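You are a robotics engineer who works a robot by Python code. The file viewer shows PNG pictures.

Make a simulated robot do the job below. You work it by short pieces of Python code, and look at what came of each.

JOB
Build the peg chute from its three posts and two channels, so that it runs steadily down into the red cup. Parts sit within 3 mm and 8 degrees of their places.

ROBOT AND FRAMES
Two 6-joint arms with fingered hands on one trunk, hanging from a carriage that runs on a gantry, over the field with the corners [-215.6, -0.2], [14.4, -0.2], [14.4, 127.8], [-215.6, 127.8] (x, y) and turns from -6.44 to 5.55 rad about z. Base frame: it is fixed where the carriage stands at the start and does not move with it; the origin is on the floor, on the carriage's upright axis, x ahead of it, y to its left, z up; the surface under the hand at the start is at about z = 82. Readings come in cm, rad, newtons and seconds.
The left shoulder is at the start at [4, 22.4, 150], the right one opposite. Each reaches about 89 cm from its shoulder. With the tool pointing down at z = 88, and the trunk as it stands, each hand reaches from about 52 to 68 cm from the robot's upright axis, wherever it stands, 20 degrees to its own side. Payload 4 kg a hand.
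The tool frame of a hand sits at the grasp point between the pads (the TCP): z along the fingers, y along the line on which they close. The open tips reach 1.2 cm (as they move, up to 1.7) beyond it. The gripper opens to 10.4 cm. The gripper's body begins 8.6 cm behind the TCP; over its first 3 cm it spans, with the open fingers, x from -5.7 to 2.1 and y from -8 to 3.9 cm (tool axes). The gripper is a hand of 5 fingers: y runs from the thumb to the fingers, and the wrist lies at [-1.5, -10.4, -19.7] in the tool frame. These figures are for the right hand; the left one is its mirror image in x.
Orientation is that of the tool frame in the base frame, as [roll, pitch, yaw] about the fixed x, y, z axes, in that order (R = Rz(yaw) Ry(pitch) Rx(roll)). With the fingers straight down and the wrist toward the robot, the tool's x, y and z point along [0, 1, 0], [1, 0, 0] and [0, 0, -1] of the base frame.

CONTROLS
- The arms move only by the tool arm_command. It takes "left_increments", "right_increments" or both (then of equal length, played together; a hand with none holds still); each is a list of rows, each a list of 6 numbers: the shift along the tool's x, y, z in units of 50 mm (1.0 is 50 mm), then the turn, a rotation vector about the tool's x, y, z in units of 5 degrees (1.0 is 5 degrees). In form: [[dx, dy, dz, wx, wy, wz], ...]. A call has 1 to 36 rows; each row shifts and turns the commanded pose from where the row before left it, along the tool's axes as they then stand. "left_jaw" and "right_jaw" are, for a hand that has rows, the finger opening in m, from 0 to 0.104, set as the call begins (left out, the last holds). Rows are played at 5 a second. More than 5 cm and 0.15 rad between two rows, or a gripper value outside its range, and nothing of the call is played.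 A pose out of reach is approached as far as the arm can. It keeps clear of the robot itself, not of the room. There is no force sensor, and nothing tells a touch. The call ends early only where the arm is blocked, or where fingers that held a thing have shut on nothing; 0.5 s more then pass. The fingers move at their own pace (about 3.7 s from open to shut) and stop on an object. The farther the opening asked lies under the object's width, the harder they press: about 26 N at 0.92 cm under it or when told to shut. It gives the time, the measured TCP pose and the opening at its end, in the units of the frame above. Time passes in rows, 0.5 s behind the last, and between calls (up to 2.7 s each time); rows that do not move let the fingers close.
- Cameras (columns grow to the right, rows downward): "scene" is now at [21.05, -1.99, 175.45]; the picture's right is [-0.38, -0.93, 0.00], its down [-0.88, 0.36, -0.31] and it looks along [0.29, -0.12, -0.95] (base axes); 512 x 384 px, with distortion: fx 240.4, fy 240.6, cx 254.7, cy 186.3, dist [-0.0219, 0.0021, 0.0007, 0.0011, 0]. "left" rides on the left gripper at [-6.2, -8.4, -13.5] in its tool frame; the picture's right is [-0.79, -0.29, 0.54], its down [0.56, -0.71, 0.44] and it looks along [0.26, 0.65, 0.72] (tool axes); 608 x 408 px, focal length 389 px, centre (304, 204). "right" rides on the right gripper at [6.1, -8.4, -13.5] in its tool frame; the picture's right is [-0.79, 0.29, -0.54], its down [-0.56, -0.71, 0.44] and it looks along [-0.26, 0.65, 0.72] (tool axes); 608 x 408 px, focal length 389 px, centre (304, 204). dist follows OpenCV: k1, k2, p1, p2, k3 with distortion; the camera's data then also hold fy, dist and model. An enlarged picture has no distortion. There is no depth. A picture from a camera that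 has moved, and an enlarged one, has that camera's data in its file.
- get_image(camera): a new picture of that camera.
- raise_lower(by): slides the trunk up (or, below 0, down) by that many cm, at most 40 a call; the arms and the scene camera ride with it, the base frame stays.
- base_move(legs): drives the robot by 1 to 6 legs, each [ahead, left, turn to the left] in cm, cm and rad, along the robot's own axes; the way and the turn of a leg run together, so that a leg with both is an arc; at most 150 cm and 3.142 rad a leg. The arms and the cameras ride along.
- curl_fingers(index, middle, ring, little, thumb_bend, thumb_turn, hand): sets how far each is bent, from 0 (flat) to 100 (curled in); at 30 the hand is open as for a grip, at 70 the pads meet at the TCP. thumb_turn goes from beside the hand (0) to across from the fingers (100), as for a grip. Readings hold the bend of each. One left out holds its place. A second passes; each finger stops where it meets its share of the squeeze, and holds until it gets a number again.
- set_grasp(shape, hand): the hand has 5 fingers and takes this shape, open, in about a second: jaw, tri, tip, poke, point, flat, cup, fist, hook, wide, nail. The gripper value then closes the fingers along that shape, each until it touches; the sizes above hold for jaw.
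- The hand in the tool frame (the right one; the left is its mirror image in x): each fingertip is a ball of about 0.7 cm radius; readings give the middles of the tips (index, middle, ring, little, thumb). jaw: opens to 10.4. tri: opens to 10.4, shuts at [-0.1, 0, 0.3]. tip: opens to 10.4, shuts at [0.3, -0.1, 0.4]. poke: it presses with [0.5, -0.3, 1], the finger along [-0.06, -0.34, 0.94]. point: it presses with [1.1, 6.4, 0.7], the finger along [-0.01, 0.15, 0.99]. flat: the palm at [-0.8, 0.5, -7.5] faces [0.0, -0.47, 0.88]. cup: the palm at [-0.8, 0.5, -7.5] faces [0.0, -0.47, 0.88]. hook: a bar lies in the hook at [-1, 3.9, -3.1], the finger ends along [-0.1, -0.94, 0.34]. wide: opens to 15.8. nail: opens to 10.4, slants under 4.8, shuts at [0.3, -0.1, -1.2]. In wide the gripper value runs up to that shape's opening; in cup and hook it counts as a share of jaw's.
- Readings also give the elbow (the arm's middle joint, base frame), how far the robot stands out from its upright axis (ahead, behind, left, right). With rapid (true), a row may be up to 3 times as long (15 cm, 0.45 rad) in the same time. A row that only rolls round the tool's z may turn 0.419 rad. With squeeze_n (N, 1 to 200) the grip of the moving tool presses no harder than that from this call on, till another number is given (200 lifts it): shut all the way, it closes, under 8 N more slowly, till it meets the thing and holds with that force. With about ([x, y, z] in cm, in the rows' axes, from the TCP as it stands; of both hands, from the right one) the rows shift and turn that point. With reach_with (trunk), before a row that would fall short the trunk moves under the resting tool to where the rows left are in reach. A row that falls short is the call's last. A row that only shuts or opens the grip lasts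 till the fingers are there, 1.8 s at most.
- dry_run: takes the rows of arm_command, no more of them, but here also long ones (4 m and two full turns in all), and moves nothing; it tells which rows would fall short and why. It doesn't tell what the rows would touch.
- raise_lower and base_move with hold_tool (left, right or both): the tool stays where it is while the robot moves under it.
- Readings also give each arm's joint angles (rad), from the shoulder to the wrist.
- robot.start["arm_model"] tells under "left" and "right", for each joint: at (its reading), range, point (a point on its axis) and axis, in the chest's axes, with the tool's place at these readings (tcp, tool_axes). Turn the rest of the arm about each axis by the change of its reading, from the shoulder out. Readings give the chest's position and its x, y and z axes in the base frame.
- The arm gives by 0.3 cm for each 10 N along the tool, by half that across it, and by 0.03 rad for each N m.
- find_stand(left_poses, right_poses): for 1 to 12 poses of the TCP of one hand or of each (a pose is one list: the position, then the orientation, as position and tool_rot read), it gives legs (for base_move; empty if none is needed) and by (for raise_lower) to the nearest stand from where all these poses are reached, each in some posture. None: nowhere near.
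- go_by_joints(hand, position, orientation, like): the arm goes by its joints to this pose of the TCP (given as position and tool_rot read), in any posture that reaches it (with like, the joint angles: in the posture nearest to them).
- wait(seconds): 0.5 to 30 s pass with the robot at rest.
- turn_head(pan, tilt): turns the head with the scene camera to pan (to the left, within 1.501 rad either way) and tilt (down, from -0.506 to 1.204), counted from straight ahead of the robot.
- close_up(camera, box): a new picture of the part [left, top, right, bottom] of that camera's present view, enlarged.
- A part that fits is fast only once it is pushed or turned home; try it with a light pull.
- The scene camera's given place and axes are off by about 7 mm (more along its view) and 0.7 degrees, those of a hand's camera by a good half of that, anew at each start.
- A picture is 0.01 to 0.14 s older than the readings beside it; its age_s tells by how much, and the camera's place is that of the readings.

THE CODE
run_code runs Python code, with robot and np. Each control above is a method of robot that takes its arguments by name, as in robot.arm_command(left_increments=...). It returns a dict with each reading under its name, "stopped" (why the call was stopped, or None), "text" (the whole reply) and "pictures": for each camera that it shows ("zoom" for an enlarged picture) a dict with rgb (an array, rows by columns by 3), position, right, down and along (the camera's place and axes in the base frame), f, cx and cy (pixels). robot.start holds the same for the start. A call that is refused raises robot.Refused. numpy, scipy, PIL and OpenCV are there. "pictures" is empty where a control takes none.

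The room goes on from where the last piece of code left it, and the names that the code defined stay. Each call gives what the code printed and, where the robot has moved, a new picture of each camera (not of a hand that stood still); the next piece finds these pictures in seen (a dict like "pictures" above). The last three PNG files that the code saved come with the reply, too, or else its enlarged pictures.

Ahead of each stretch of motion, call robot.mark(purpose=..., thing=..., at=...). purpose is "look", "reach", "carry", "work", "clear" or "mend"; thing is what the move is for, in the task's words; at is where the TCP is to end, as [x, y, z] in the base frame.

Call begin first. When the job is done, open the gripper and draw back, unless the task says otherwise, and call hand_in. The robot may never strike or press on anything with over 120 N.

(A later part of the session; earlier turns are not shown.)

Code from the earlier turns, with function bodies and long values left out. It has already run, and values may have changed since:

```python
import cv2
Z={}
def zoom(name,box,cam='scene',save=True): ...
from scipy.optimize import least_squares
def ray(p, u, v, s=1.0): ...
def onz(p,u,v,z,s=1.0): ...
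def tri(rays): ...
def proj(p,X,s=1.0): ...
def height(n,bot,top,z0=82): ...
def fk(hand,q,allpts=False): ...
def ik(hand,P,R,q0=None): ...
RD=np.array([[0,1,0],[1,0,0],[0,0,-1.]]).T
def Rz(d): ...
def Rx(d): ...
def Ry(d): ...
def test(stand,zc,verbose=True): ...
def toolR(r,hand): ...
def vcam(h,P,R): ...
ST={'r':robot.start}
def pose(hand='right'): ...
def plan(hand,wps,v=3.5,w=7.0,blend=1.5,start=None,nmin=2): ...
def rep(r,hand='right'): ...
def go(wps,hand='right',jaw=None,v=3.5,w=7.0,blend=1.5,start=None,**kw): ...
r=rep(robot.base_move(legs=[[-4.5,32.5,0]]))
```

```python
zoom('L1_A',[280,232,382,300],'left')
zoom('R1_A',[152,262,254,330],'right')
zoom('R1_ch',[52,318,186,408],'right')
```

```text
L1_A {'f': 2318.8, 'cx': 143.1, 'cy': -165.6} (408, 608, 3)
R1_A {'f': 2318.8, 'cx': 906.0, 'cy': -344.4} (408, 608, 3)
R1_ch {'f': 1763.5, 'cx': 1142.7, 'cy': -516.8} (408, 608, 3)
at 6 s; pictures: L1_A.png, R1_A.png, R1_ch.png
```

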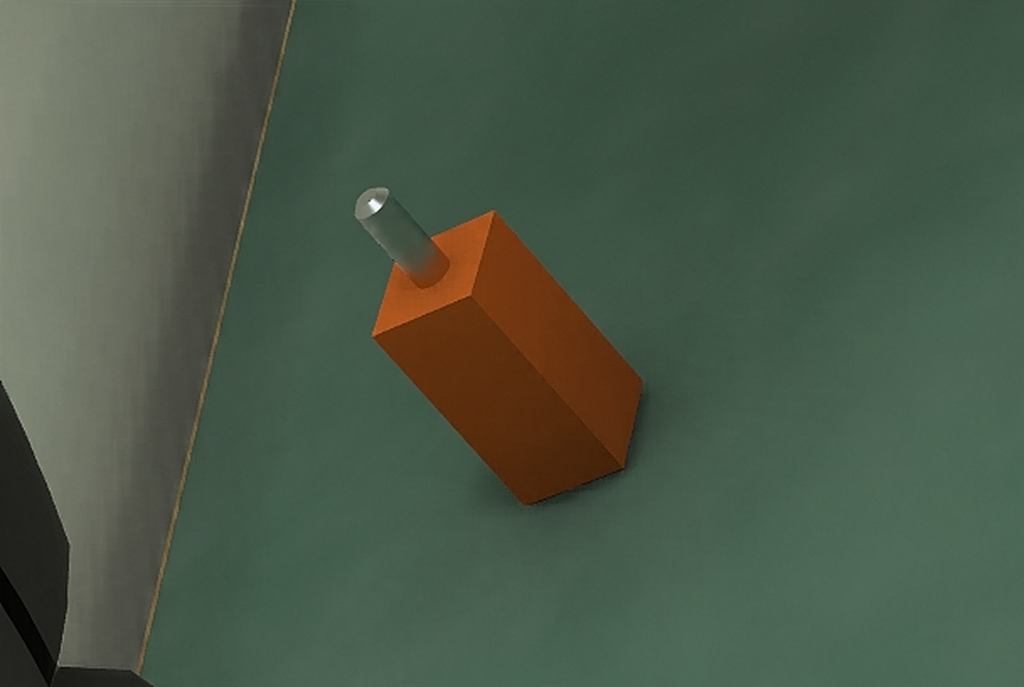

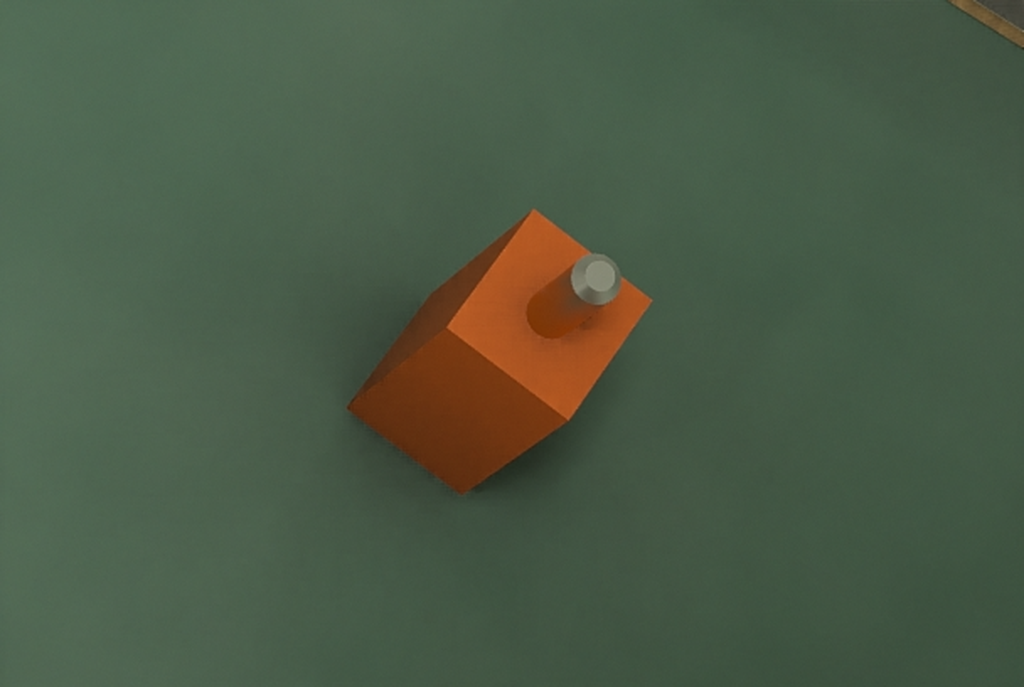

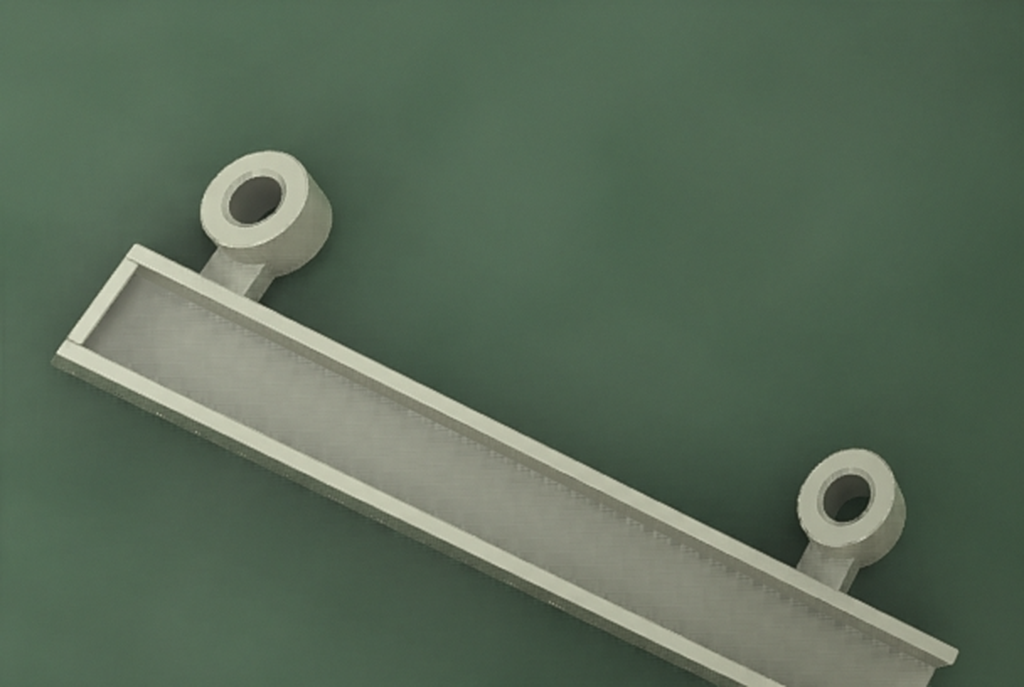

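```python
PR={}  # name:(init,sigma)
for c,(sp,sa) in dict(scene=(0.8,0.012),left=(0.35,0.007),right=(0.35,0.007)).items():
    for i in range(3): PR[f'{c}_t{i}']=(0,sp);PR[f'{c}_r{i}']=(0,sa)
    PR[c+'_f']=(0,0.002)
PR.update(zt=(82,1),w=(1.8,.3),Ax=(54.7,5),Ay=(4,5),Aa=(-8,20),Ah=(4,3),Bx=(33,5),By=(-6.7,5),Ba=(0,20),Bh=(13,3),Cx=(34.6,5),Cy=(-23.6,5),Ca=(-21,20),Ch=(8,3),Ap=(1.5,2),Bp=(1.5,2),Cp=(3,2),
 sx=(24,5),sy=(-1,5),sa=(0,5),sd=(8,1),so=(2.5,1),sz=(84.5,3),bz=(83,3),L=(12.2,2),W=(1.5,1),H=(1.2,1),ex=(1.8,1),e1=(5.3,2),e2=(-3.6,2),ez=(1.8,1),
 Fx=(43,5),Fy=(7,5),Fa=(0,10),Nx=(35,5),Ny=(7,5),Na=(0,10))
def free(n,X):
    for i in range(3):PR[f'{n}_{i}']=(X[i],5)
free('mat',[63,-32,82]);free('scFL',[26,9.5,83]);free('scNL',[20,9.5,83]);free('scFR',[26,-17.5,83]);free('scNR',[20,-17.5,83])
CS=dict(FL=(1,1),FR=(1,-1),NL=(-1,1),NR=(-1,-1))
def rz2(a,x,y):
    a=np.radians(a);return np.array([np.cos(a)*x-np.sin(a)*y,np.sin(a)*x+np.cos(a)*y])
def point(V,n):
    k=n.split('.')
    if len(k)==1:return np.array([V[f'{n}_{i}'] for i in range(3)])
    o=k[0]
    if o in('A','B','C'):
        if k[1]=='pin':return np.array([V[o+'x'],V[o+'y'],V['zt']+V[o+'h']+V[o+'p']])
        a,b=CS[k[2]];return np.r_[np.array([V[o+'x'],V[o+'y']])+rz2(V[o+'a'],a*V['w']/2,b*V['w']/2),V['zt']+(V[o+'h'] if k[1]=='t' else 0)]
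    if o[0]=='s':
        a,b=CS.get(k[2],(0,0));return np.r_[np.array([V['sx'],V['sy']])+rz2(V['sa'],a*V['so']/2,b*V['so']/2+(2-int(o[1]))*V['sd']),V['sz'] if k[1]=='t' else V['bz']]
    if o in('F','N'):
        c=np.array([V[o+'x'],V[o+'y']])
        if k[1] in('e1','e2'):return np.r_[c+rz2(V[o+'a'],V['ex'],V[k[1]]),V['zt']+V['ez']]
        a,b=CS[k[2]];return np.r_[c+rz2(V[o+'a'],a*V['W']/2,b*V['L']/2),V['zt']+(V['H'] if k[1]=='t' else 0)]
OBS=[];VIEW={}
def obs(pic,view,cam,d,sig=1.5):
    VIEW[pic]=(view,cam)
    for i in range(3):
        PR.setdefault(f'{view}_t{i}',(0,0.06));PR.setdefault(f'{view}_r{i}',(0,0.002))
    for n,uv in d.items():OBS.append((pic,n,np.array(uv,float),sig))
def ccam(V,pic,view=None,cam=None):
    if view is None:view,cam=VIEW[pic]
    p=Z[pic];M=np.array([p['right'],p['down'],p['along']]).T
    t=np.array([V[f'{cam}_t{i}']+V.get(f'{view}_t{i}',0) for i in range(3)]);r=np.array([V[f'{cam}_r{i}']+V.get(f'{view}_r{i}',0) for i in range(3)])
    return p['position']+M@t,M@cv2.Rodrigues(r)[0],p['f']*(1+V[cam+'_f']),p['cx'],p['cy'],1024/p['rgb'].shape[1]
def cproj(c,X):
    o,M,f,cx,cy,s=c;x=(np.array(X)-o)@M
    return np.stack([(x[...,0]/x[...,2]*f+cx)*s-0.5,(x[...,1]/x[...,2]*f+cy)*s-0.5],-1)
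def cray(c,u,v):
    o,M,f,cx,cy,s=c;d=M@np.array([((u+.5)/s-cx)/f,((v+.5)/s-cy)/f,1]);return o,d/np.linalg.norm(d)
def conz(c,u,v,z):
    o,d=cray(c,u,v);return o+d*(z-o[2])/d[2]
V={};SD={}
def solve(show=3.5):
    global V,SD
    names=list(PR);x0=np.array([PR[n][0] for n in names],float);sg=np.array([PR[n][1] for n in names],float)
    def f(y):
        Vv=dict(zip(names,x0+y*sg));cs={p:ccam(Vv,p) for p in VIEW};pc={}
        out=[y]
        for p,n,uv,s in OBS:
            if n not in pc:pc[n]=point(Vv,n)
            out.append((cproj(cs[p],pc[n])-uv)/s)
        return np.concatenate(out)
    s=least_squares(f,np.array([(V.get(n,PR[n][0])-PR[n][0])/PR[n][1] for n in names]),loss='soft_l1',f_scale=2.5,x_scale='jac')
    V=dict(zip(names,x0+s.x*sg));SD=dict(zip(names,np.sqrt(np.diag(np.linalg.inv(s.jac.T@s.jac)))*sg))
    res=s.fun[len(names):].reshape(-1,2);print('rms',np.sqrt((res**2).mean()))
    for (p,n,uv,sg_),e in zip(OBS,res):
        if np.linalg.norm(e)>show:print('  out',p,n,e*sg_)
def pv(*ns):print(', '.join(f'{n}={V[n]:.3f}±{SD[n]:.3f}' for n in ns))
def cs(o,l,**k):return {f'{o}.{l}.{a}':b for a,b in k.items()}
obs('pA','S0','scene',{**cs('A','t',FL=(423,356),FR=(556,323),NR=(581,449),NL=(449,481)),**cs('A','b',NL=(503,562),NR=(629,531))},2.5)
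obs('pB','S0','scene',{**cs('B','t',FL=(403,291),FR=(550,232),NR=(609,378),NL=(462,438)),**cs('B','b',NL=(475,602),NR=(603,549))},2.5)
obs('pC','S0','scene',{**cs('C','t',FL=(468,285),FR=(612,282),NR=(622,423),NL=(477,427)),**cs('C','b',NL=(393,566),NR=(527,564),FL=(385,436))},2.5)
obs('base','S0','scene',{**cs('s1','t',FL=(112,458),FR=(189,425),NR=(216,502),NL=(139,535)),**cs('s2','t',FL=(357,355),FR=(433,323),NR=(462,399),NL=(387,431)),**cs('s3','t',FL=(597,254),FR=(671,222),NL=(628,330)),'scFL':(74,436),'scNL':(144,642),'scFR':(868,103),'scNR':(954,296)})
obs('ch1','S0','scene',{**cs('F','t',FL=(104,443),NL=(137,531),FR=(870,142),NR=(902,229)),'F.e1':(135,353),'F.e2':(689,137)},2.5)
obs('ch2','S0','scene',{**cs('N','t',FL=(115,484),NL=(148,576),FR=(897,167),NR=(932,258)),'N.e1':(146,391),'N.e2':(714,163)},2.5)
obs('corner_s','S0','scene',{'mat':(451,320)},3);obs('corner_r','R0','right',{'mat':(477,387)},2);obs('L0_corner','L0','left',{'mat':(490,377)},2)
obs('L0_top','L0','left',{**cs('B','t',FL=(563,585),NL=(771,489),NR=(695,391),FR=(499,484)),**cs('C','t',FL=(218,277),NL=(335,239),NR=(346,171),FR=(232,210)),**cs('C','b',FL=(442,629),NL=(556,604)),'B.pin':(552,355),'C.pin':(200,87)})
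obs('L0_bot','L0','left',cs('B','b',FL=(946,582)),2)
obs('L1_base','L1','left',{**cs('s1','t',FL=(671,490),NL=(830,409),NR=(763,349),FR=(611,425)),**cs('s1','b',FL=(704,552),NL=(864,476)),**cs('s2','t',FL=(498,300),NL=(633,230),NR=(582,184),FR=(454,253)),**cs('s2','b',FL=(528,356),NL=(662,287)),**cs('s3','t',FL=(369,156),NL=(485,95),NR=(446,60),FR=(335,122)),**cs('s3','b',FL=(396,208),NL=(511,145)),'scFL':(657,609),'scFR':(229,92),**cs('B','b',FL=(35,487),NL=(108,448))})
obs('L1_post','L1','left',{**cs('B','t',FL=(267,175),NL=(359,118),NR=(352,93)),**cs('B','b',FL=(593,647),NL=(669,606)),'B.pin':(279,64),'C.pin':(254,61)})
obs('L1_A','L1','left',{**cs('A','t',FL=(372,336),NL=(471,295),NR=(494,210)),**cs('A','b',FL=(526,505),NL=(624,467),NR=(643,380)),'A.pin':(369,199)})
obs('L1_ch','L1','left',{**cs('F','t',FL=(261,617),NL=(336,585),NR=(275,198),FR=(214,228)),**cs('F','b',FL=(289,652),NL=(365,620)),'F.e1':(196,591),'F.e2':(171,304),**cs('N','t',FL=(694,426),NL=(783,388),NR=(627,17),FR=(558,51)),**cs('N','b',FL=(724,466),NL=(809,428)),'N.e1':(614,402),'N.e2':(524,125)})
obs('R1_A','R1','right',{**cs('A','t',FL=(533,209),FR=(652,300),NR=(568,420),NL=(447,328)),**cs('A','b',NL=(347,408),NR=(463,495)),'A.pin':(599,276)})
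obs('R1_ch','R1','right',{**cs('F','t',FL=(135,243),NL=(57,353),FR=(959,652)),'F.e1':(254,199),'F.e2':(846,497),**cs('F','b',NL=(52,364))})
solve()
pv(*[n for n in PR if '_' not in n]);pv(*[n for n in PR if n.split('_')[0] in('scene','left','right')])
```

```text
rms 0.8098584680657278
  out L1_post B.t.FL [12.799 -5.828]
  out L1_post B.pin [-5.349  1.179]
zt=82.096±0.269, w=1.787±0.008, Ax=56.661±0.269, Ay=3.791±0.274, Aa=-7.125±0.326, Ah=3.704±0.019, Bx=35.170±0.264, By=-7.252±0.273, Ba=-0.372±0.317, Bh=12.880±0.043, Cx=36.582±0.277, Cy=-24.122±0.292, Ca=-21.229±0.421, Ch=7.683±0.035, Ap=1.561±0.024, Bp=1.614±0.017, Cp=2.687±0.030, sx=25.732±0.262, sy=-1.416±0.272, sa=-0.004±0.147, sd=7.958±0.026, so=2.426±0.012, sz=84.307±0.267, bz=82.941±0.268, L=12.343±0.039, W=1.465±0.012, H=0.934±0.017, ex=1.744±0.012, e1=5.270±0.022, e2=-3.644±0.021, ez=1.319±0.023, Fx=44.850±0.260, Fy=6.608±0.268, Fa=-0.000±0.156, Nx=36.881±0.259, Ny=6.609±0.267, Na=-0.007±0.160
scene_t0=0.238±0.294, scene_r0=0.013±0.002, scene_t1=-0.675±0.293, scene_r1=-0.006±0.003, scene_t2=0.157±0.335, scene_r2=-0.003±0.003, scene_f=-0.000±0.002, left_t0=-0.011±0.249, left_r0=-0.000±0.002, left_t1=-0.253±0.256, left_r1=-0.004±0.002, left_t2=-0.398±0.270, left_r2=0.001±0.002, left_f=-0.002±0.002, right_t0=-0.096±0.262, right_r0=-0.000±0.004, right_t1=0.151±0.257, right_r1=-0.010±0.004, right_t2=0.295±0.261, right_r2=0.003±0.003, right_f=0.001±0.002
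at 6 s; pictures: none, as the robot has not moved
```

```python
OBS[:]=[o for o in OBS if not(o[0]=='L1_post' and o[1] in('B.t.FL','B.pin'))]
robot.mark(purpose='reach',thing='tall post',at=[35.2,-7.1,92.5])
r=rep(robot.set_grasp(shape='tri',hand='right'));print(r['right_fingertips'])
r=go([([35.6,-6.6,102.5],RD),([35.17,-7.1,99],RD)],jaw=4.5)
print(r['right_fingertips'],r['right_bend'],r['left_position'],r['left_tool_rot'])
RP={}
def zoomX(name,cam,X,wd=102,save=True):
    p=robot.get_image(camera=cam)['pictures'][cam]
    uv=proj(p,np.array(X,float)).mean(0);H,W=p['rgb'].shape[:2];h=wd*H/W
    l=float(np.clip(uv[0]-wd/2,0,W-wd));t=float(np.clip(uv[1]-h/2,0,H-h))
    RP[name]=ST['r']
    return zoom(name,[l,t,l+wd,t+h],cam,save)
zoomX('R2_a','right',[35.17,-7.2,97],220)
zoomX('L2_a','left',[35.17,-7.2,98],102)
```

```text
t 6.4 stopped None right [46.06, 6.08, 116.86] [3.141, 0.001, 1.572] w 10.39 chest [-4.41, 32.77, 149.95]
[[1.11, 5.79, 0.28], [-1.05, 5.89, 0.43], [-2.58, -0.74, -5.12], [-4.2, -1.01, -5.61], [0.0, -5.99, 0.18]]
t 8.9 stopped None right [35.16, -6.86, 99.06] [3.141, 0.001, 1.572] w 4.51 chest [-4.41, 32.76, 149.95]
[[0.77, 2.94, 0.36], [-1.07, 3.06, 0.43], [-2.62, -0.75, -5.48], [-4.22, -0.92, -6.16], [0.02, -3.11, 0.25]] [53.0, 52.0, 95.0, 96.0, 52.0, 100.0] [40.67, 34.98, 103.02] [2.651, 0.005, 0.176]
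R2_a {'f': 1075.1, 'cx': 373.4, 'cy': -51.6} (408, 608, 3)
L2_a {'f': 2317.0, 'cx': -291.0, 'cy': 958.4} (408, 608, 3)
at 9 s; pictures: scene, right, R2_a.png, L2_a.png
```

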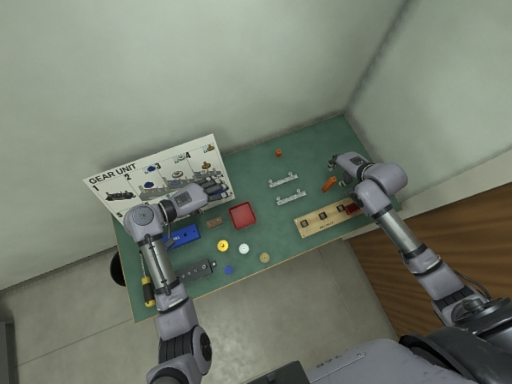

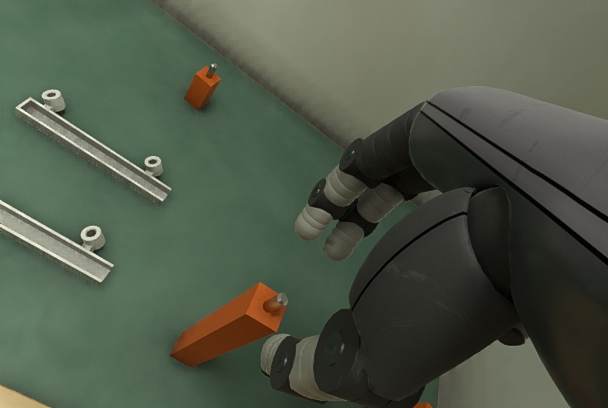

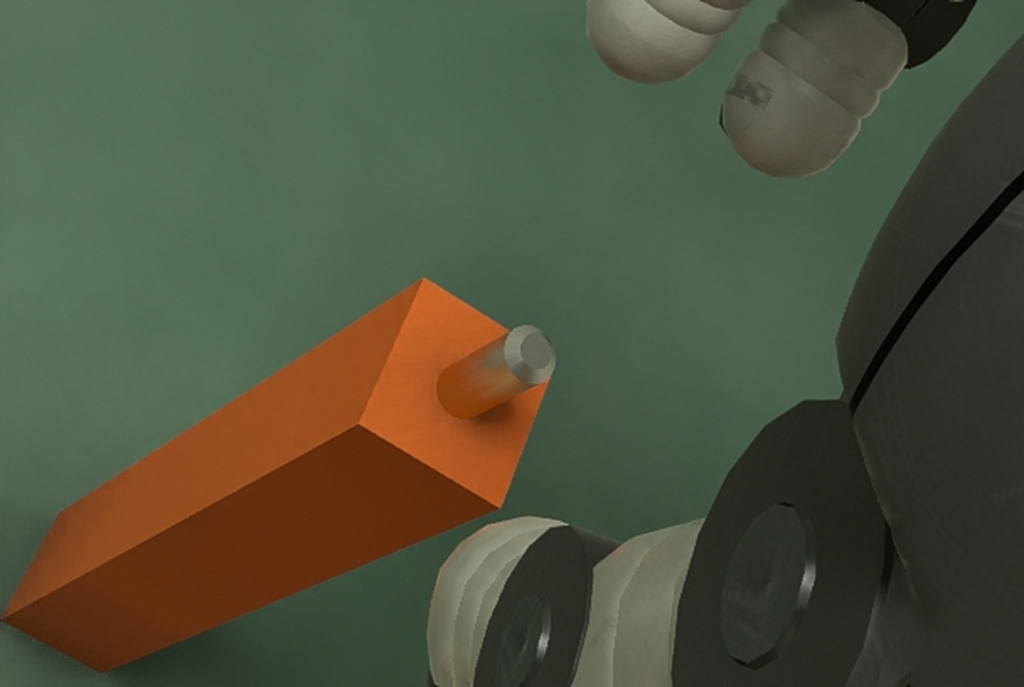

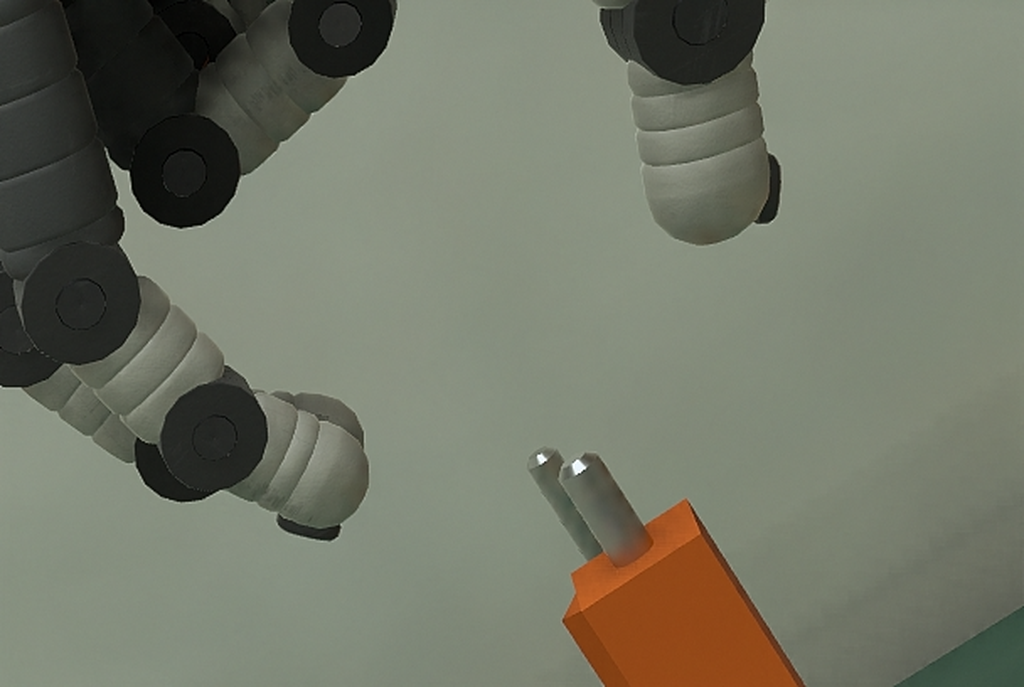

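```python
zoom('R2_ch',[0,50,360,292],'right');RP['R2_ch']=ST['r']
zoom('R2_tips',[270,190,390,270],'right');RP['R2_tips']=ST['r']
zoom('S1_a',[284,172,374,240])
```

```text
R2_ch {'f': 655.8, 'cx': 512.5, 'cy': 259.6} (408, 608, 3)
R2_tips {'f': 1971.0, 'cx': 172.3, 'cy': 72.3} (408, 608, 3)
S1_a {'f': 1351.8, 'cx': -163.4, 'cy': 81.0} (384, 512, 3)
at 9 s; pictures: R2_ch.png, R2_tips.png, S1_a.png
```

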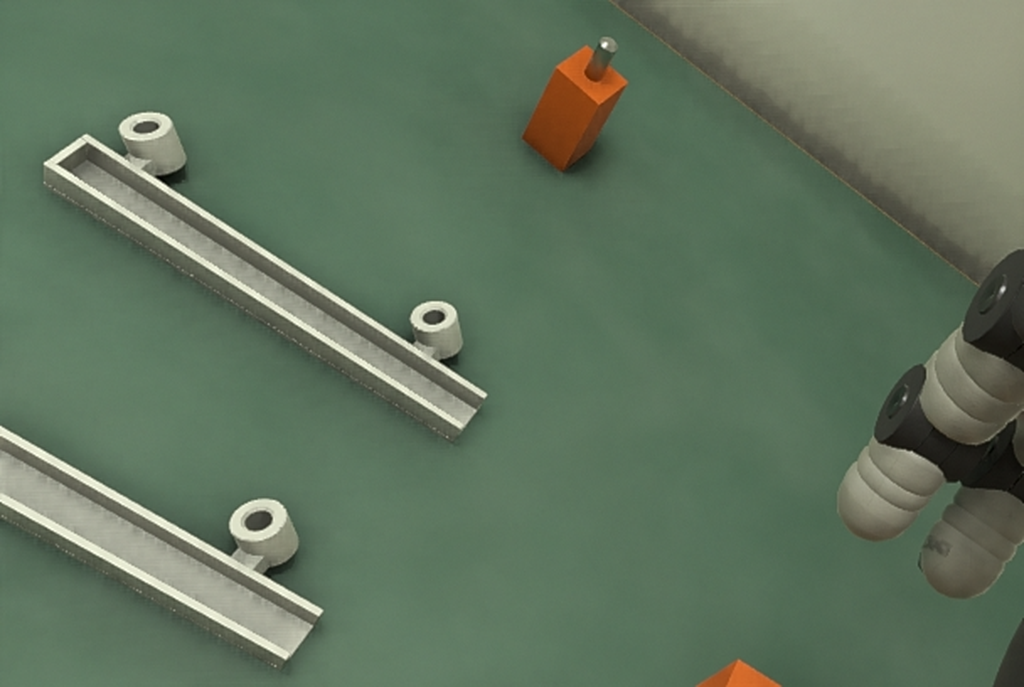

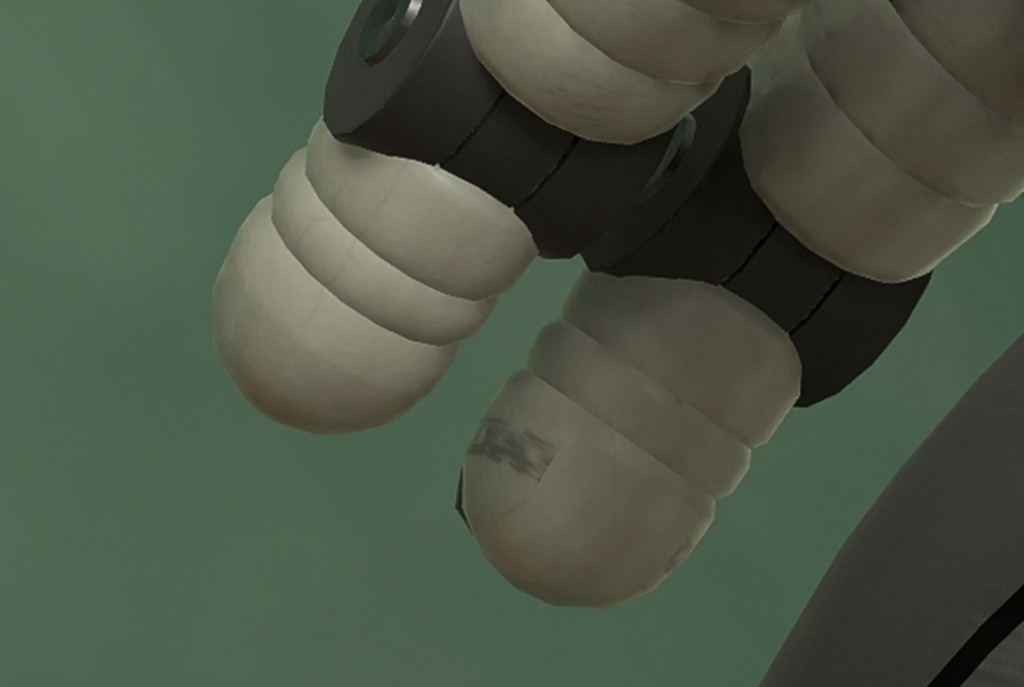

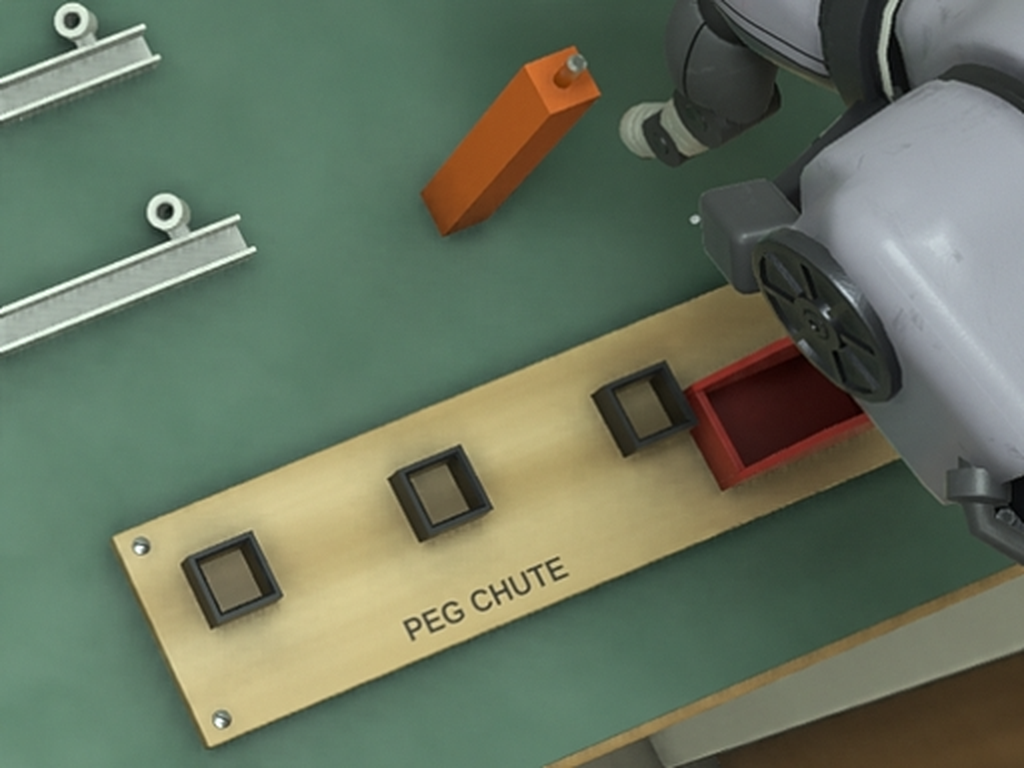

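```python
def tipw(r,i,hand='right'):return np.array(r[hand+'_position'])+toolR(r,hand)@np.array(r[hand+'_fingertips'][i])
def known(n,X,s):
    for i in range(3):PR[f'{n}_{i}']=(X[i],s)
r2=ST['r']
known('ti2',tipw(r2,0),0.06);known('tm2',tipw(r2,1),0.06);known('tt2',tipw(r2,4),0.06)
obs('R2_a','R2','right',{**cs('B','t',FL=(424,277),NL=(359,424),NR=(501,508)),**cs('B','b',NL=(1,620),NR=(103,673),FL=(58,514)),'B.pin':(535,350)})
obs('R2_tips','R2','right',{'ti2':(336,308),'tm2':(587,484)},5)
obs('L2_a','L1','left',{'ti2':(316,474),'tt2':(705,182)},3)
obs('L2_a','L1','left',{'B.pin':(578,458),'C.pin':(542,451),**cs('B','t',FL=(580,609),NL=(697,537),NR=(687,499)),**cs('C','t',FL=(563,621),FR=(572,574))},2)
obs('R2_ch','R2','right',{**cs('A','t',FL=(586,45),FR=(627,82),NR=(598,105),NL=(557,68)),**cs('A','b',NL=(523,137),NR=(562,171)),**cs('F','t',FL=(86,135),NL=(44,164),FR=(487,395),NR=(461,431)),**cs('F','b',NL=(44,183)),'F.e1':(146,126),'F.e2':(434,317),'N.e2':(258,520),**cs('N','t',FR=(323,611),NR=(286,661))})
obs('S1_a','S1','scene',{**cs('s1','t',FL=(194,556),FR=(253,531),NR=(283,596),NL=(222,620)),**cs('s2','t',FL=(402,469),FR=(461,445),NR=(493,509),NL=(434,533)),**cs('s3','t',FL=(607,385),FR=(665,360),NL=(640,447)),'scFL':(141,546),'scNL':(222,719),**cs('B','t',FL=(526,65),FR=(574,45),NR=(600,94),NL=(551,114)),**cs('B','b',FL=(421,193),NL=(443,236)),'N.e2':(165,212),'F.e2':(72,20)})
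solve()
pv(*[n for n in PR if '_' not in n]);pv(*[n for n in PR if n.split('_')[0] in('scene','left','right','R2','R1','L1')])
for n,i in(('ti2',0),('tm2',1),('tt2',4)):print(point(V,n),point(V,n)-tipw(r2,i))
```

```text
rms 0.7535434430274229
  out L2_a C.t.FR [14.843  0.675]
zt=82.114±0.065, w=1.786±0.006, Ax=56.800±0.072, Ay=4.039±0.071, Aa=-7.027±0.302, Ah=3.699±0.017, Bx=35.308±0.046, By=-7.019±0.053, Ba=-0.144±0.253, Bh=12.935±0.034, Cx=36.744±0.061, Cy=-23.914±0.071, Ca=-20.995±0.406, Ch=7.719±0.028, Ap=1.562±0.023, Bp=1.615±0.015, Cp=2.678±0.027, sx=25.859±0.052, sy=-1.211±0.062, sa=0.054±0.128, sd=7.962±0.020, so=2.414±0.010, sz=84.314±0.062, bz=82.942±0.065, L=12.355±0.029, W=1.468±0.011, H=0.920±0.016, ex=1.746±0.011, e1=5.275±0.019, e2=-3.645±0.017, ez=1.310±0.021, Fx=44.986±0.059, Fy=6.836±0.062, Fa=0.036±0.137, Nx=37.009±0.055, Ny=6.828±0.060, Na=0.011±0.140
scene_t0=-0.080±0.137, scene_r0=0.013±0.002, scene_t1=-0.748±0.130, scene_r1=-0.005±0.002, scene_t2=0.048±0.245, scene_r2=-0.004±0.002, scene_f=0.000±0.002, left_t0=-0.204±0.094, left_r0=-0.001±0.002, left_t1=-0.150±0.085, left_r1=-0.003±0.002, left_t2=-0.621±0.115, left_r2=0.001±0.002, left_f=-0.001±0.002, right_t0=-0.260±0.075, right_r0=0.001±0.002, right_t1=-0.086±0.075, right_r1=-0.011±0.002, right_t2=0.313±0.105, right_r2=0.002±0.002, right_f=0.001±0.002, L1_t0=-0.044±0.055, L1_r0=-0.000±0.001, L1_t1=-0.075±0.059, L1_r1=0.000±0.001, L1_t2=-0.033±0.056, L1_r2=-0.000±0.002, R1_t0=0.031±0.055, R1_r0=0.001±0.001, R1_t1=-0.014±0.054, R1_r1=0.001±0.002, R1_t2=0.005±0.051, R1_r2=0.000±0.002, R2_t0=-0.037±0.055, R2_r0=0.001±0.001, R2_t1=-0.008±0.053, R2_r1=-0.002±0.002, R2_t2=0.008±0.050, R2_r2=0.000±0.002
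[38.081 -6.087 98.72 ] [-0.018  0.     0.019]
[38.173 -7.94  98.601] [-0.048 -0.013 -0.032]
[32.109 -6.846 98.817] [ 0.059 -0.002  0.008]
at 9 s; pictures: none, as the robot has not moved
```

```python
OBS[:]=[o for o in OBS if not(o[0]=='L2_a' and o[1]=='C.t.FR')]
r=go([([35.31,-6.86,92.6],RD)],jaw=3.2,v=2)
Z0=[0.0]*6
r=rep(robot.arm_command(right_increments=[Z0],right_jaw=0.0,squeeze_n=12))
print(r['right_fingertips'],r['right_bend'])
zoomX('R3_a','right',[35.3,-7,90],260)
zoomX('L3_a','left',[35.3,-7,89.5],160)
```

```text
t 10.6 stopped None right [35.37, -6.99, 92.49] [3.141, 0.001, 1.572] w 3.06 chest [-4.42, 32.76, 149.95]
t 12.3 stopped None right [35.36, -6.98, 92.48] [3.141, 0.001, 1.572] w 1.09 chest [-4.42, 32.77, 149.95]
[[0.69, 1.21, 0.54], [-1.01, 1.29, 0.39], [-2.59, -0.75, -6.23], [-4.19, -1.03, -6.74], [-0.02, -1.52, 0.3]] [65.0, 66.0, 99.0, 100.0, 65.0, 100.0]
R3_a {'f': 909.5, 'cx': 380.5, 'cy': -19.9} (408, 608, 3)
L3_a {'f': 1477.8, 'cx': -193.7, 'cy': 492.0} (408, 608, 3)
at 12 s; pictures: scene, right, R3_a.png, L3_a.png
```

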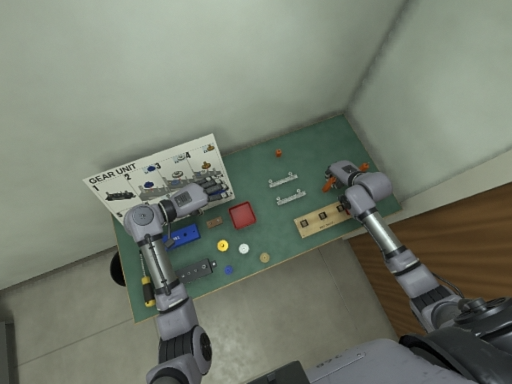

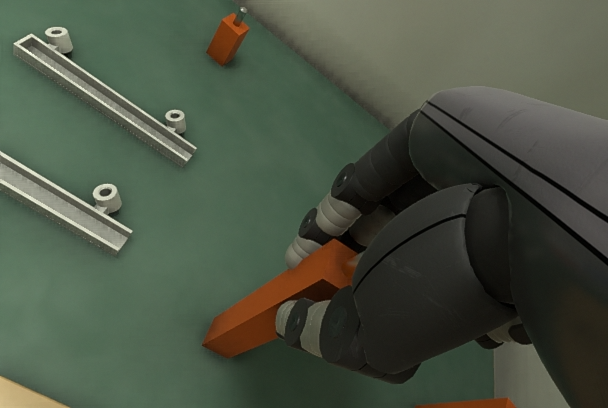

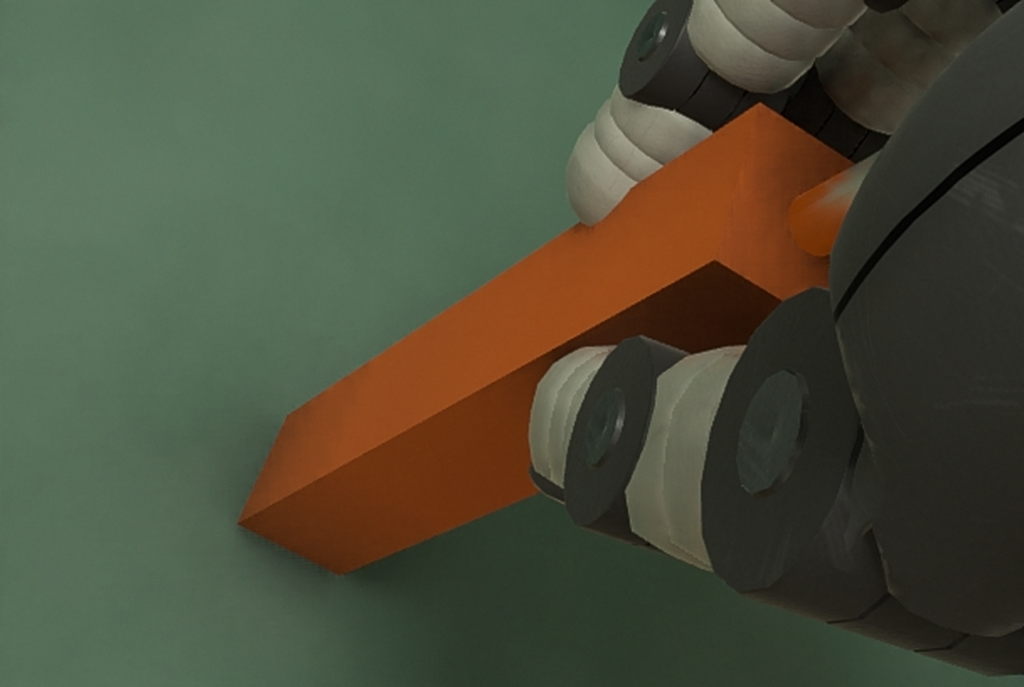

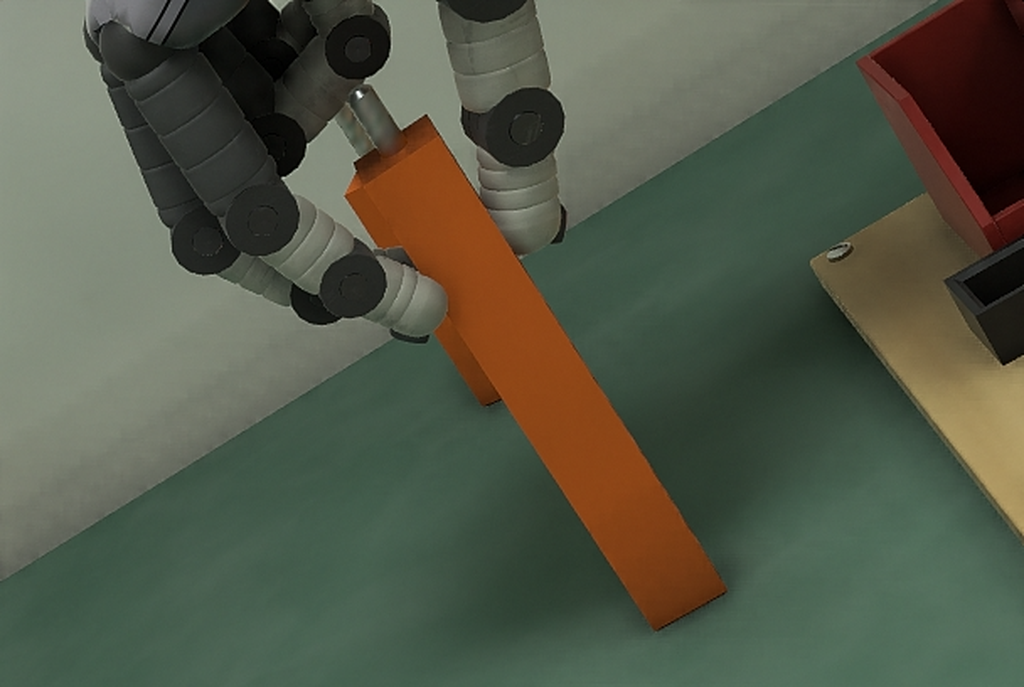

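```python
r3=ST['r']
s1=point(V,'s1.t.c');print(s1)
robot.mark(purpose='carry',thing='tall post',at=[25.9,6.8,93.3])
r=go([([35.2,-6.8,96.8],RD),([25.95,6.6,96.8],RD),([25.9,6.79,95.6],RD)],v=2.5,blend=1.0)
print(r['right_fingertips'],r['right_bend'])
zoomX('R4_a','right',[25.9,6.8,91.5],260)
zoomX('R4_b','right',[25.9,6.8,85],102)
zoomX('L4_a','left',[25.9,6.8,91.5],230)
```

```text
[25.852  6.752 84.314]
t 15.0 stopped None right [25.87, 6.99, 95.8] [3.141, 0.001, 1.572] w 1.09 chest [-4.41, 32.77, 149.95]
[[0.69, 1.21, 0.54], [-1.01, 1.29, 0.39], [-2.74, -0.5, -6.63], [-4.27, -0.82, -6.95], [-0.02, -1.52, 0.3]] [65.0, 66.0, 100.0, 100.0, 65.0, 100.0]
R4_a {'f': 909.7, 'cx': 416.5, 'cy': -28.7} (408, 608, 3)
R4_b {'f': 2317.0, 'cx': 868.1, 'cy': -542.6} (408, 608, 3)
L4_a {'f': 1027.9, 'cx': -195.3, 'cy': 459.8} (408, 608, 3)
at 15 s; pictures: scene, right, R4_a.png, R4_b.png, L4_a.png
```

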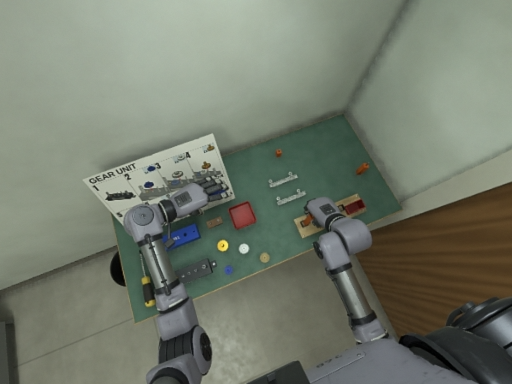

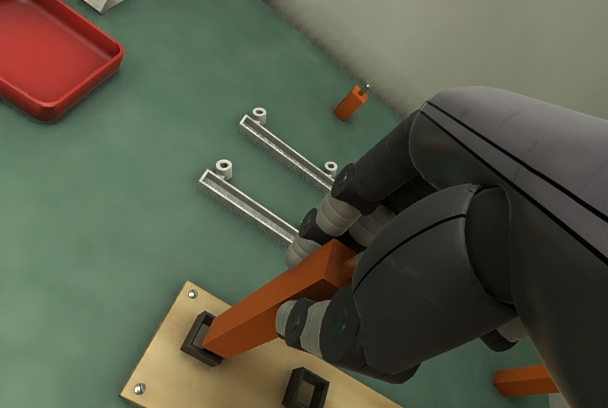

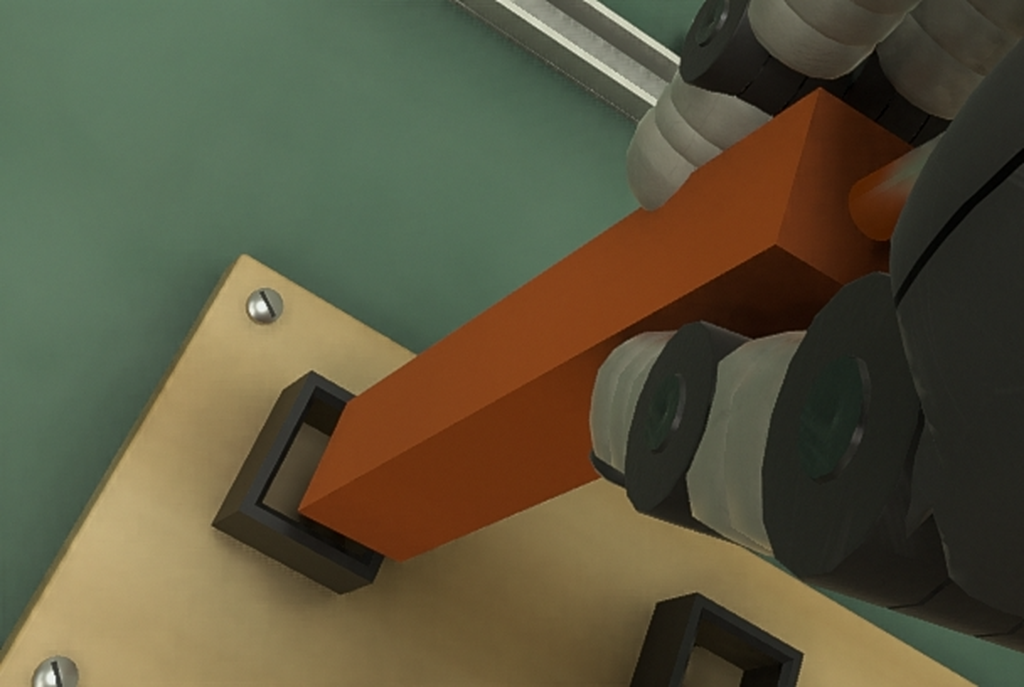

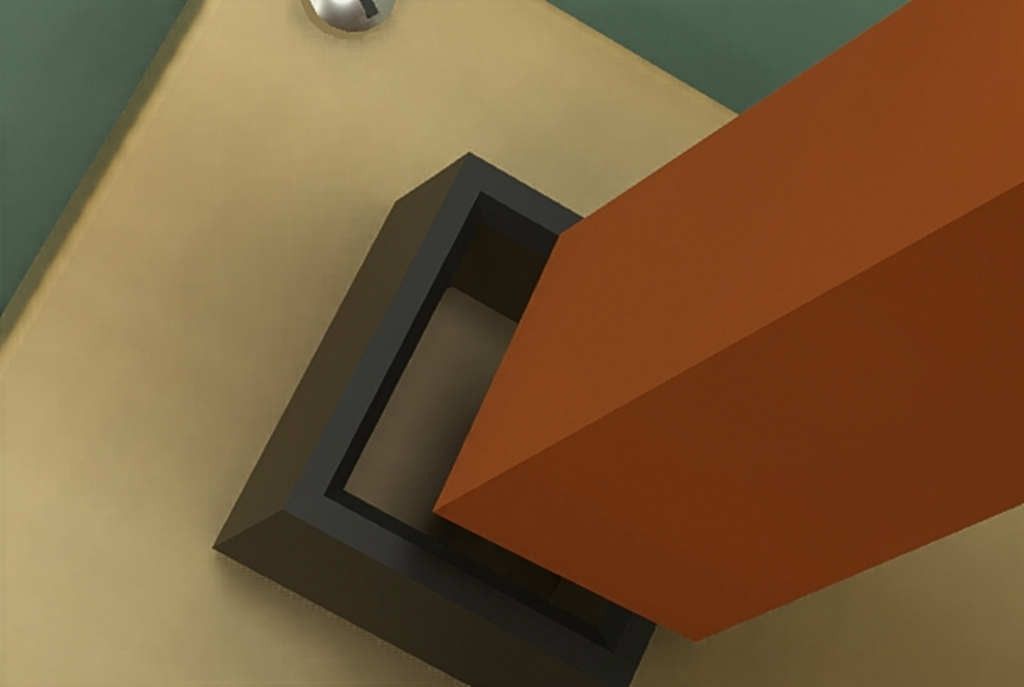

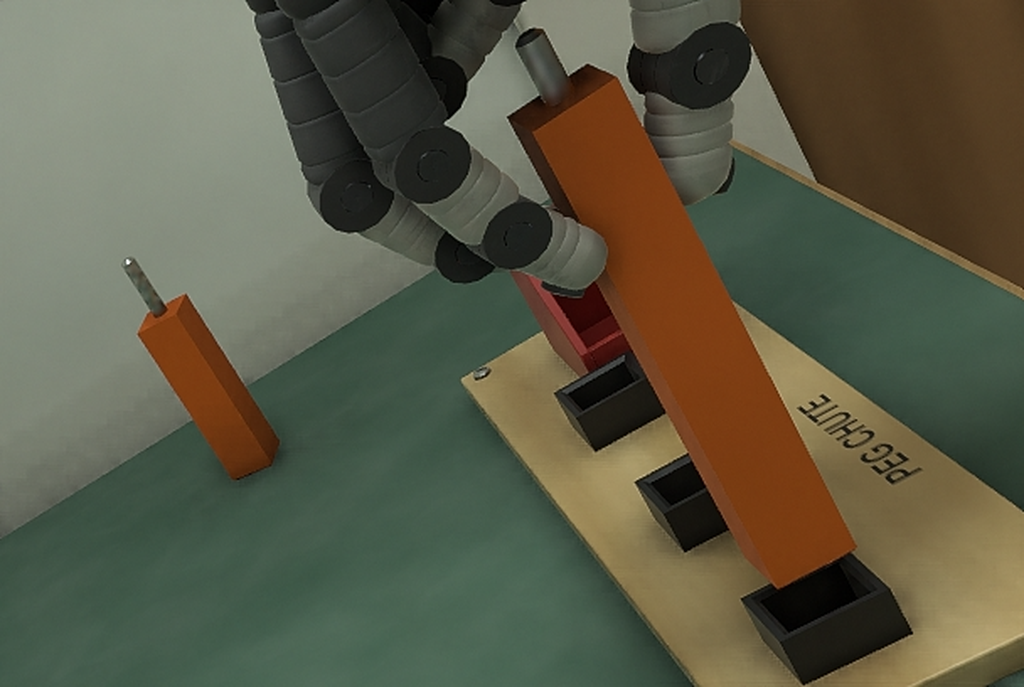

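```python
_point0=point
HELD={}
def held(name,kind,X,rv=(0,0,0)):
    HELD[name]=kind
    for i in range(3):PR[f'{name}_p{i}']=(X[i],3);PR[f'{name}_a{i}']=(rv[i],15)
def hpose(V,o):return np.array([V[f'{o}_p{i}'] for i in range(3)]),cv2.Rodrigues(np.radians([V[f'{o}_a{i}'] for i in range(3)]))[0]
def local(V,kind,k):
    if kind in 'ABC':
        if k[0]=='pin':return np.array([0,0,V[kind+'h']+V[kind+'p']])
        a,b=CS.get(k[1],(0,0));return np.array([a*V['w']/2,b*V['w']/2,V[kind+'h'] if k[0]=='t' else 0])
    if k[0] in('e1','e2'):return np.array([V['ex'],V[k[0]],V['ez']])
    a,b=CS.get(k[1],(0,0));return np.array([a*V['W']/2,b*V['L']/2,V['H'] if k[0]=='t' else 0])
def point(V,n):
    k=n.split('.')
    if k[0] in HELD:
        p,R=hpose(V,k[0]);return p+R@local(V,HELD[k[0]],k[1:])
    return _point0(V,n)
def ph(o):
    print(o,'pos',hpose(V,o)[0],'rot',np.array([V[f'{o}_a{i}'] for i in range(3)]),'±',np.array([SD[f'{o}_a{i}'] for i in range(3)]))
held('h4','B',[25.9,6.8,85.4])
obs('R4_a','R4','right',{**cs('h4','t',FL=(819,88),NL=(775,245)),'scFL':(265,305),'scNL':(56,677),**cs('s2','t',FL=(697,593),FR=(803,654))})
obs('R4_b','R4','right',{**cs('h4','b',FL=(560,235),NL=(433,511),NR=(696,641)),**cs('s1','t',FL=(469,152),NL=(285,509)),**cs('s1','b',FL=(395,203),NL=(212,548))},2)
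obs('L4_a','L1','left',{**cs('h4','t',FL=(533,131),NL=(617,78),NR=(587,64),FR=(508,117)),**cs('h4','b',FL=(779,588),NL=(857,548)),**cs('s1','t',FR=(741,599),NL=(889,588)),**cs('s1','b',NL=(913,633),FL=(804,684)),**cs('C','t',FL=(138,334),NL=(177,316),NR=(186,294)),**cs('C','b',FL=(234,479),NL=(272,464),NR=(279,442))})
solve();ph('h4');print(point(V,'s1.t.c'),point(V,'s1.t.c')-hpose(V,'h4')[0]);pv('zt','bz','sz','sa','sd','w')
pv(*[n for n in PR if n.split('_')[0] in('right','R4')])
```

```text
rms 0.6680909473376296
h4 pos [25.67   6.494 85.347] rot [-1.008  0.24   1.958] ± [0.134 0.078 0.311]
[25.854  6.753 84.334] [ 0.184  0.259 -1.013]
zt=82.126±0.062, bz=82.955±0.061, sz=84.334±0.060, sa=0.058±0.115, sd=7.965±0.018, w=1.786±0.006
right_t0=-0.232±0.068, right_r0=0.001±0.002, right_t1=-0.084±0.070, right_r1=-0.012±0.002, right_t2=0.407±0.098, right_r2=0.001±0.002, right_f=0.000±0.002, R4_t0=0.009±0.049, R4_r0=0.000±0.002, R4_t1=-0.009±0.048, R4_r1=-0.000±0.002, R4_t2=0.108±0.058, R4_r2=-0.001±0.002
at 15 s; pictures: none, as the robot has not moved
```

```python
def target(o,Xd,Rd=np.eye(3),loc=np.zeros(3)):
    # tool pose that brings the held thing's local point loc to Xd with orientation Rd
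    p,R=hpose(V,o);P,Rt=pose();D=Rd@R.T
    return np.array(Xd)+D@(P-(p+R@loc)),D@Rt
s1=point(V,'s1.t.c')
T=target('h4',s1+[0,0,0.3]);print(T[0])
r=go([T],v=0.6,w=2)
zoomX('R5_a','right',[25.9,6.8,91],260)
zoomX('R5_b','right',[25.9,6.8,84.5],102)
zoomX('L5_b','left',[25.9,6.8,85],102)
```

```text
[26.024  7.059 95.095]
t 16.1 stopped None right [26.02, 6.85, 94.98] [3.14, -0.022, 1.535] w 1.09 chest [-4.42, 32.77, 149.95]
R5_a {'f': 909.7, 'cx': 402.9, 'cy': -43.4} (408, 608, 3)
R5_b {'f': 2317.0, 'cx': 832.3, 'cy': -583.7} (408, 608, 3)
L5_b {'f': 2317.0, 'cx': -1202.7, 'cy': 483.0} (408, 608, 3)
at 16 s; pictures: scene, right, R5_a.png, R5_b.png, L5_b.png
```

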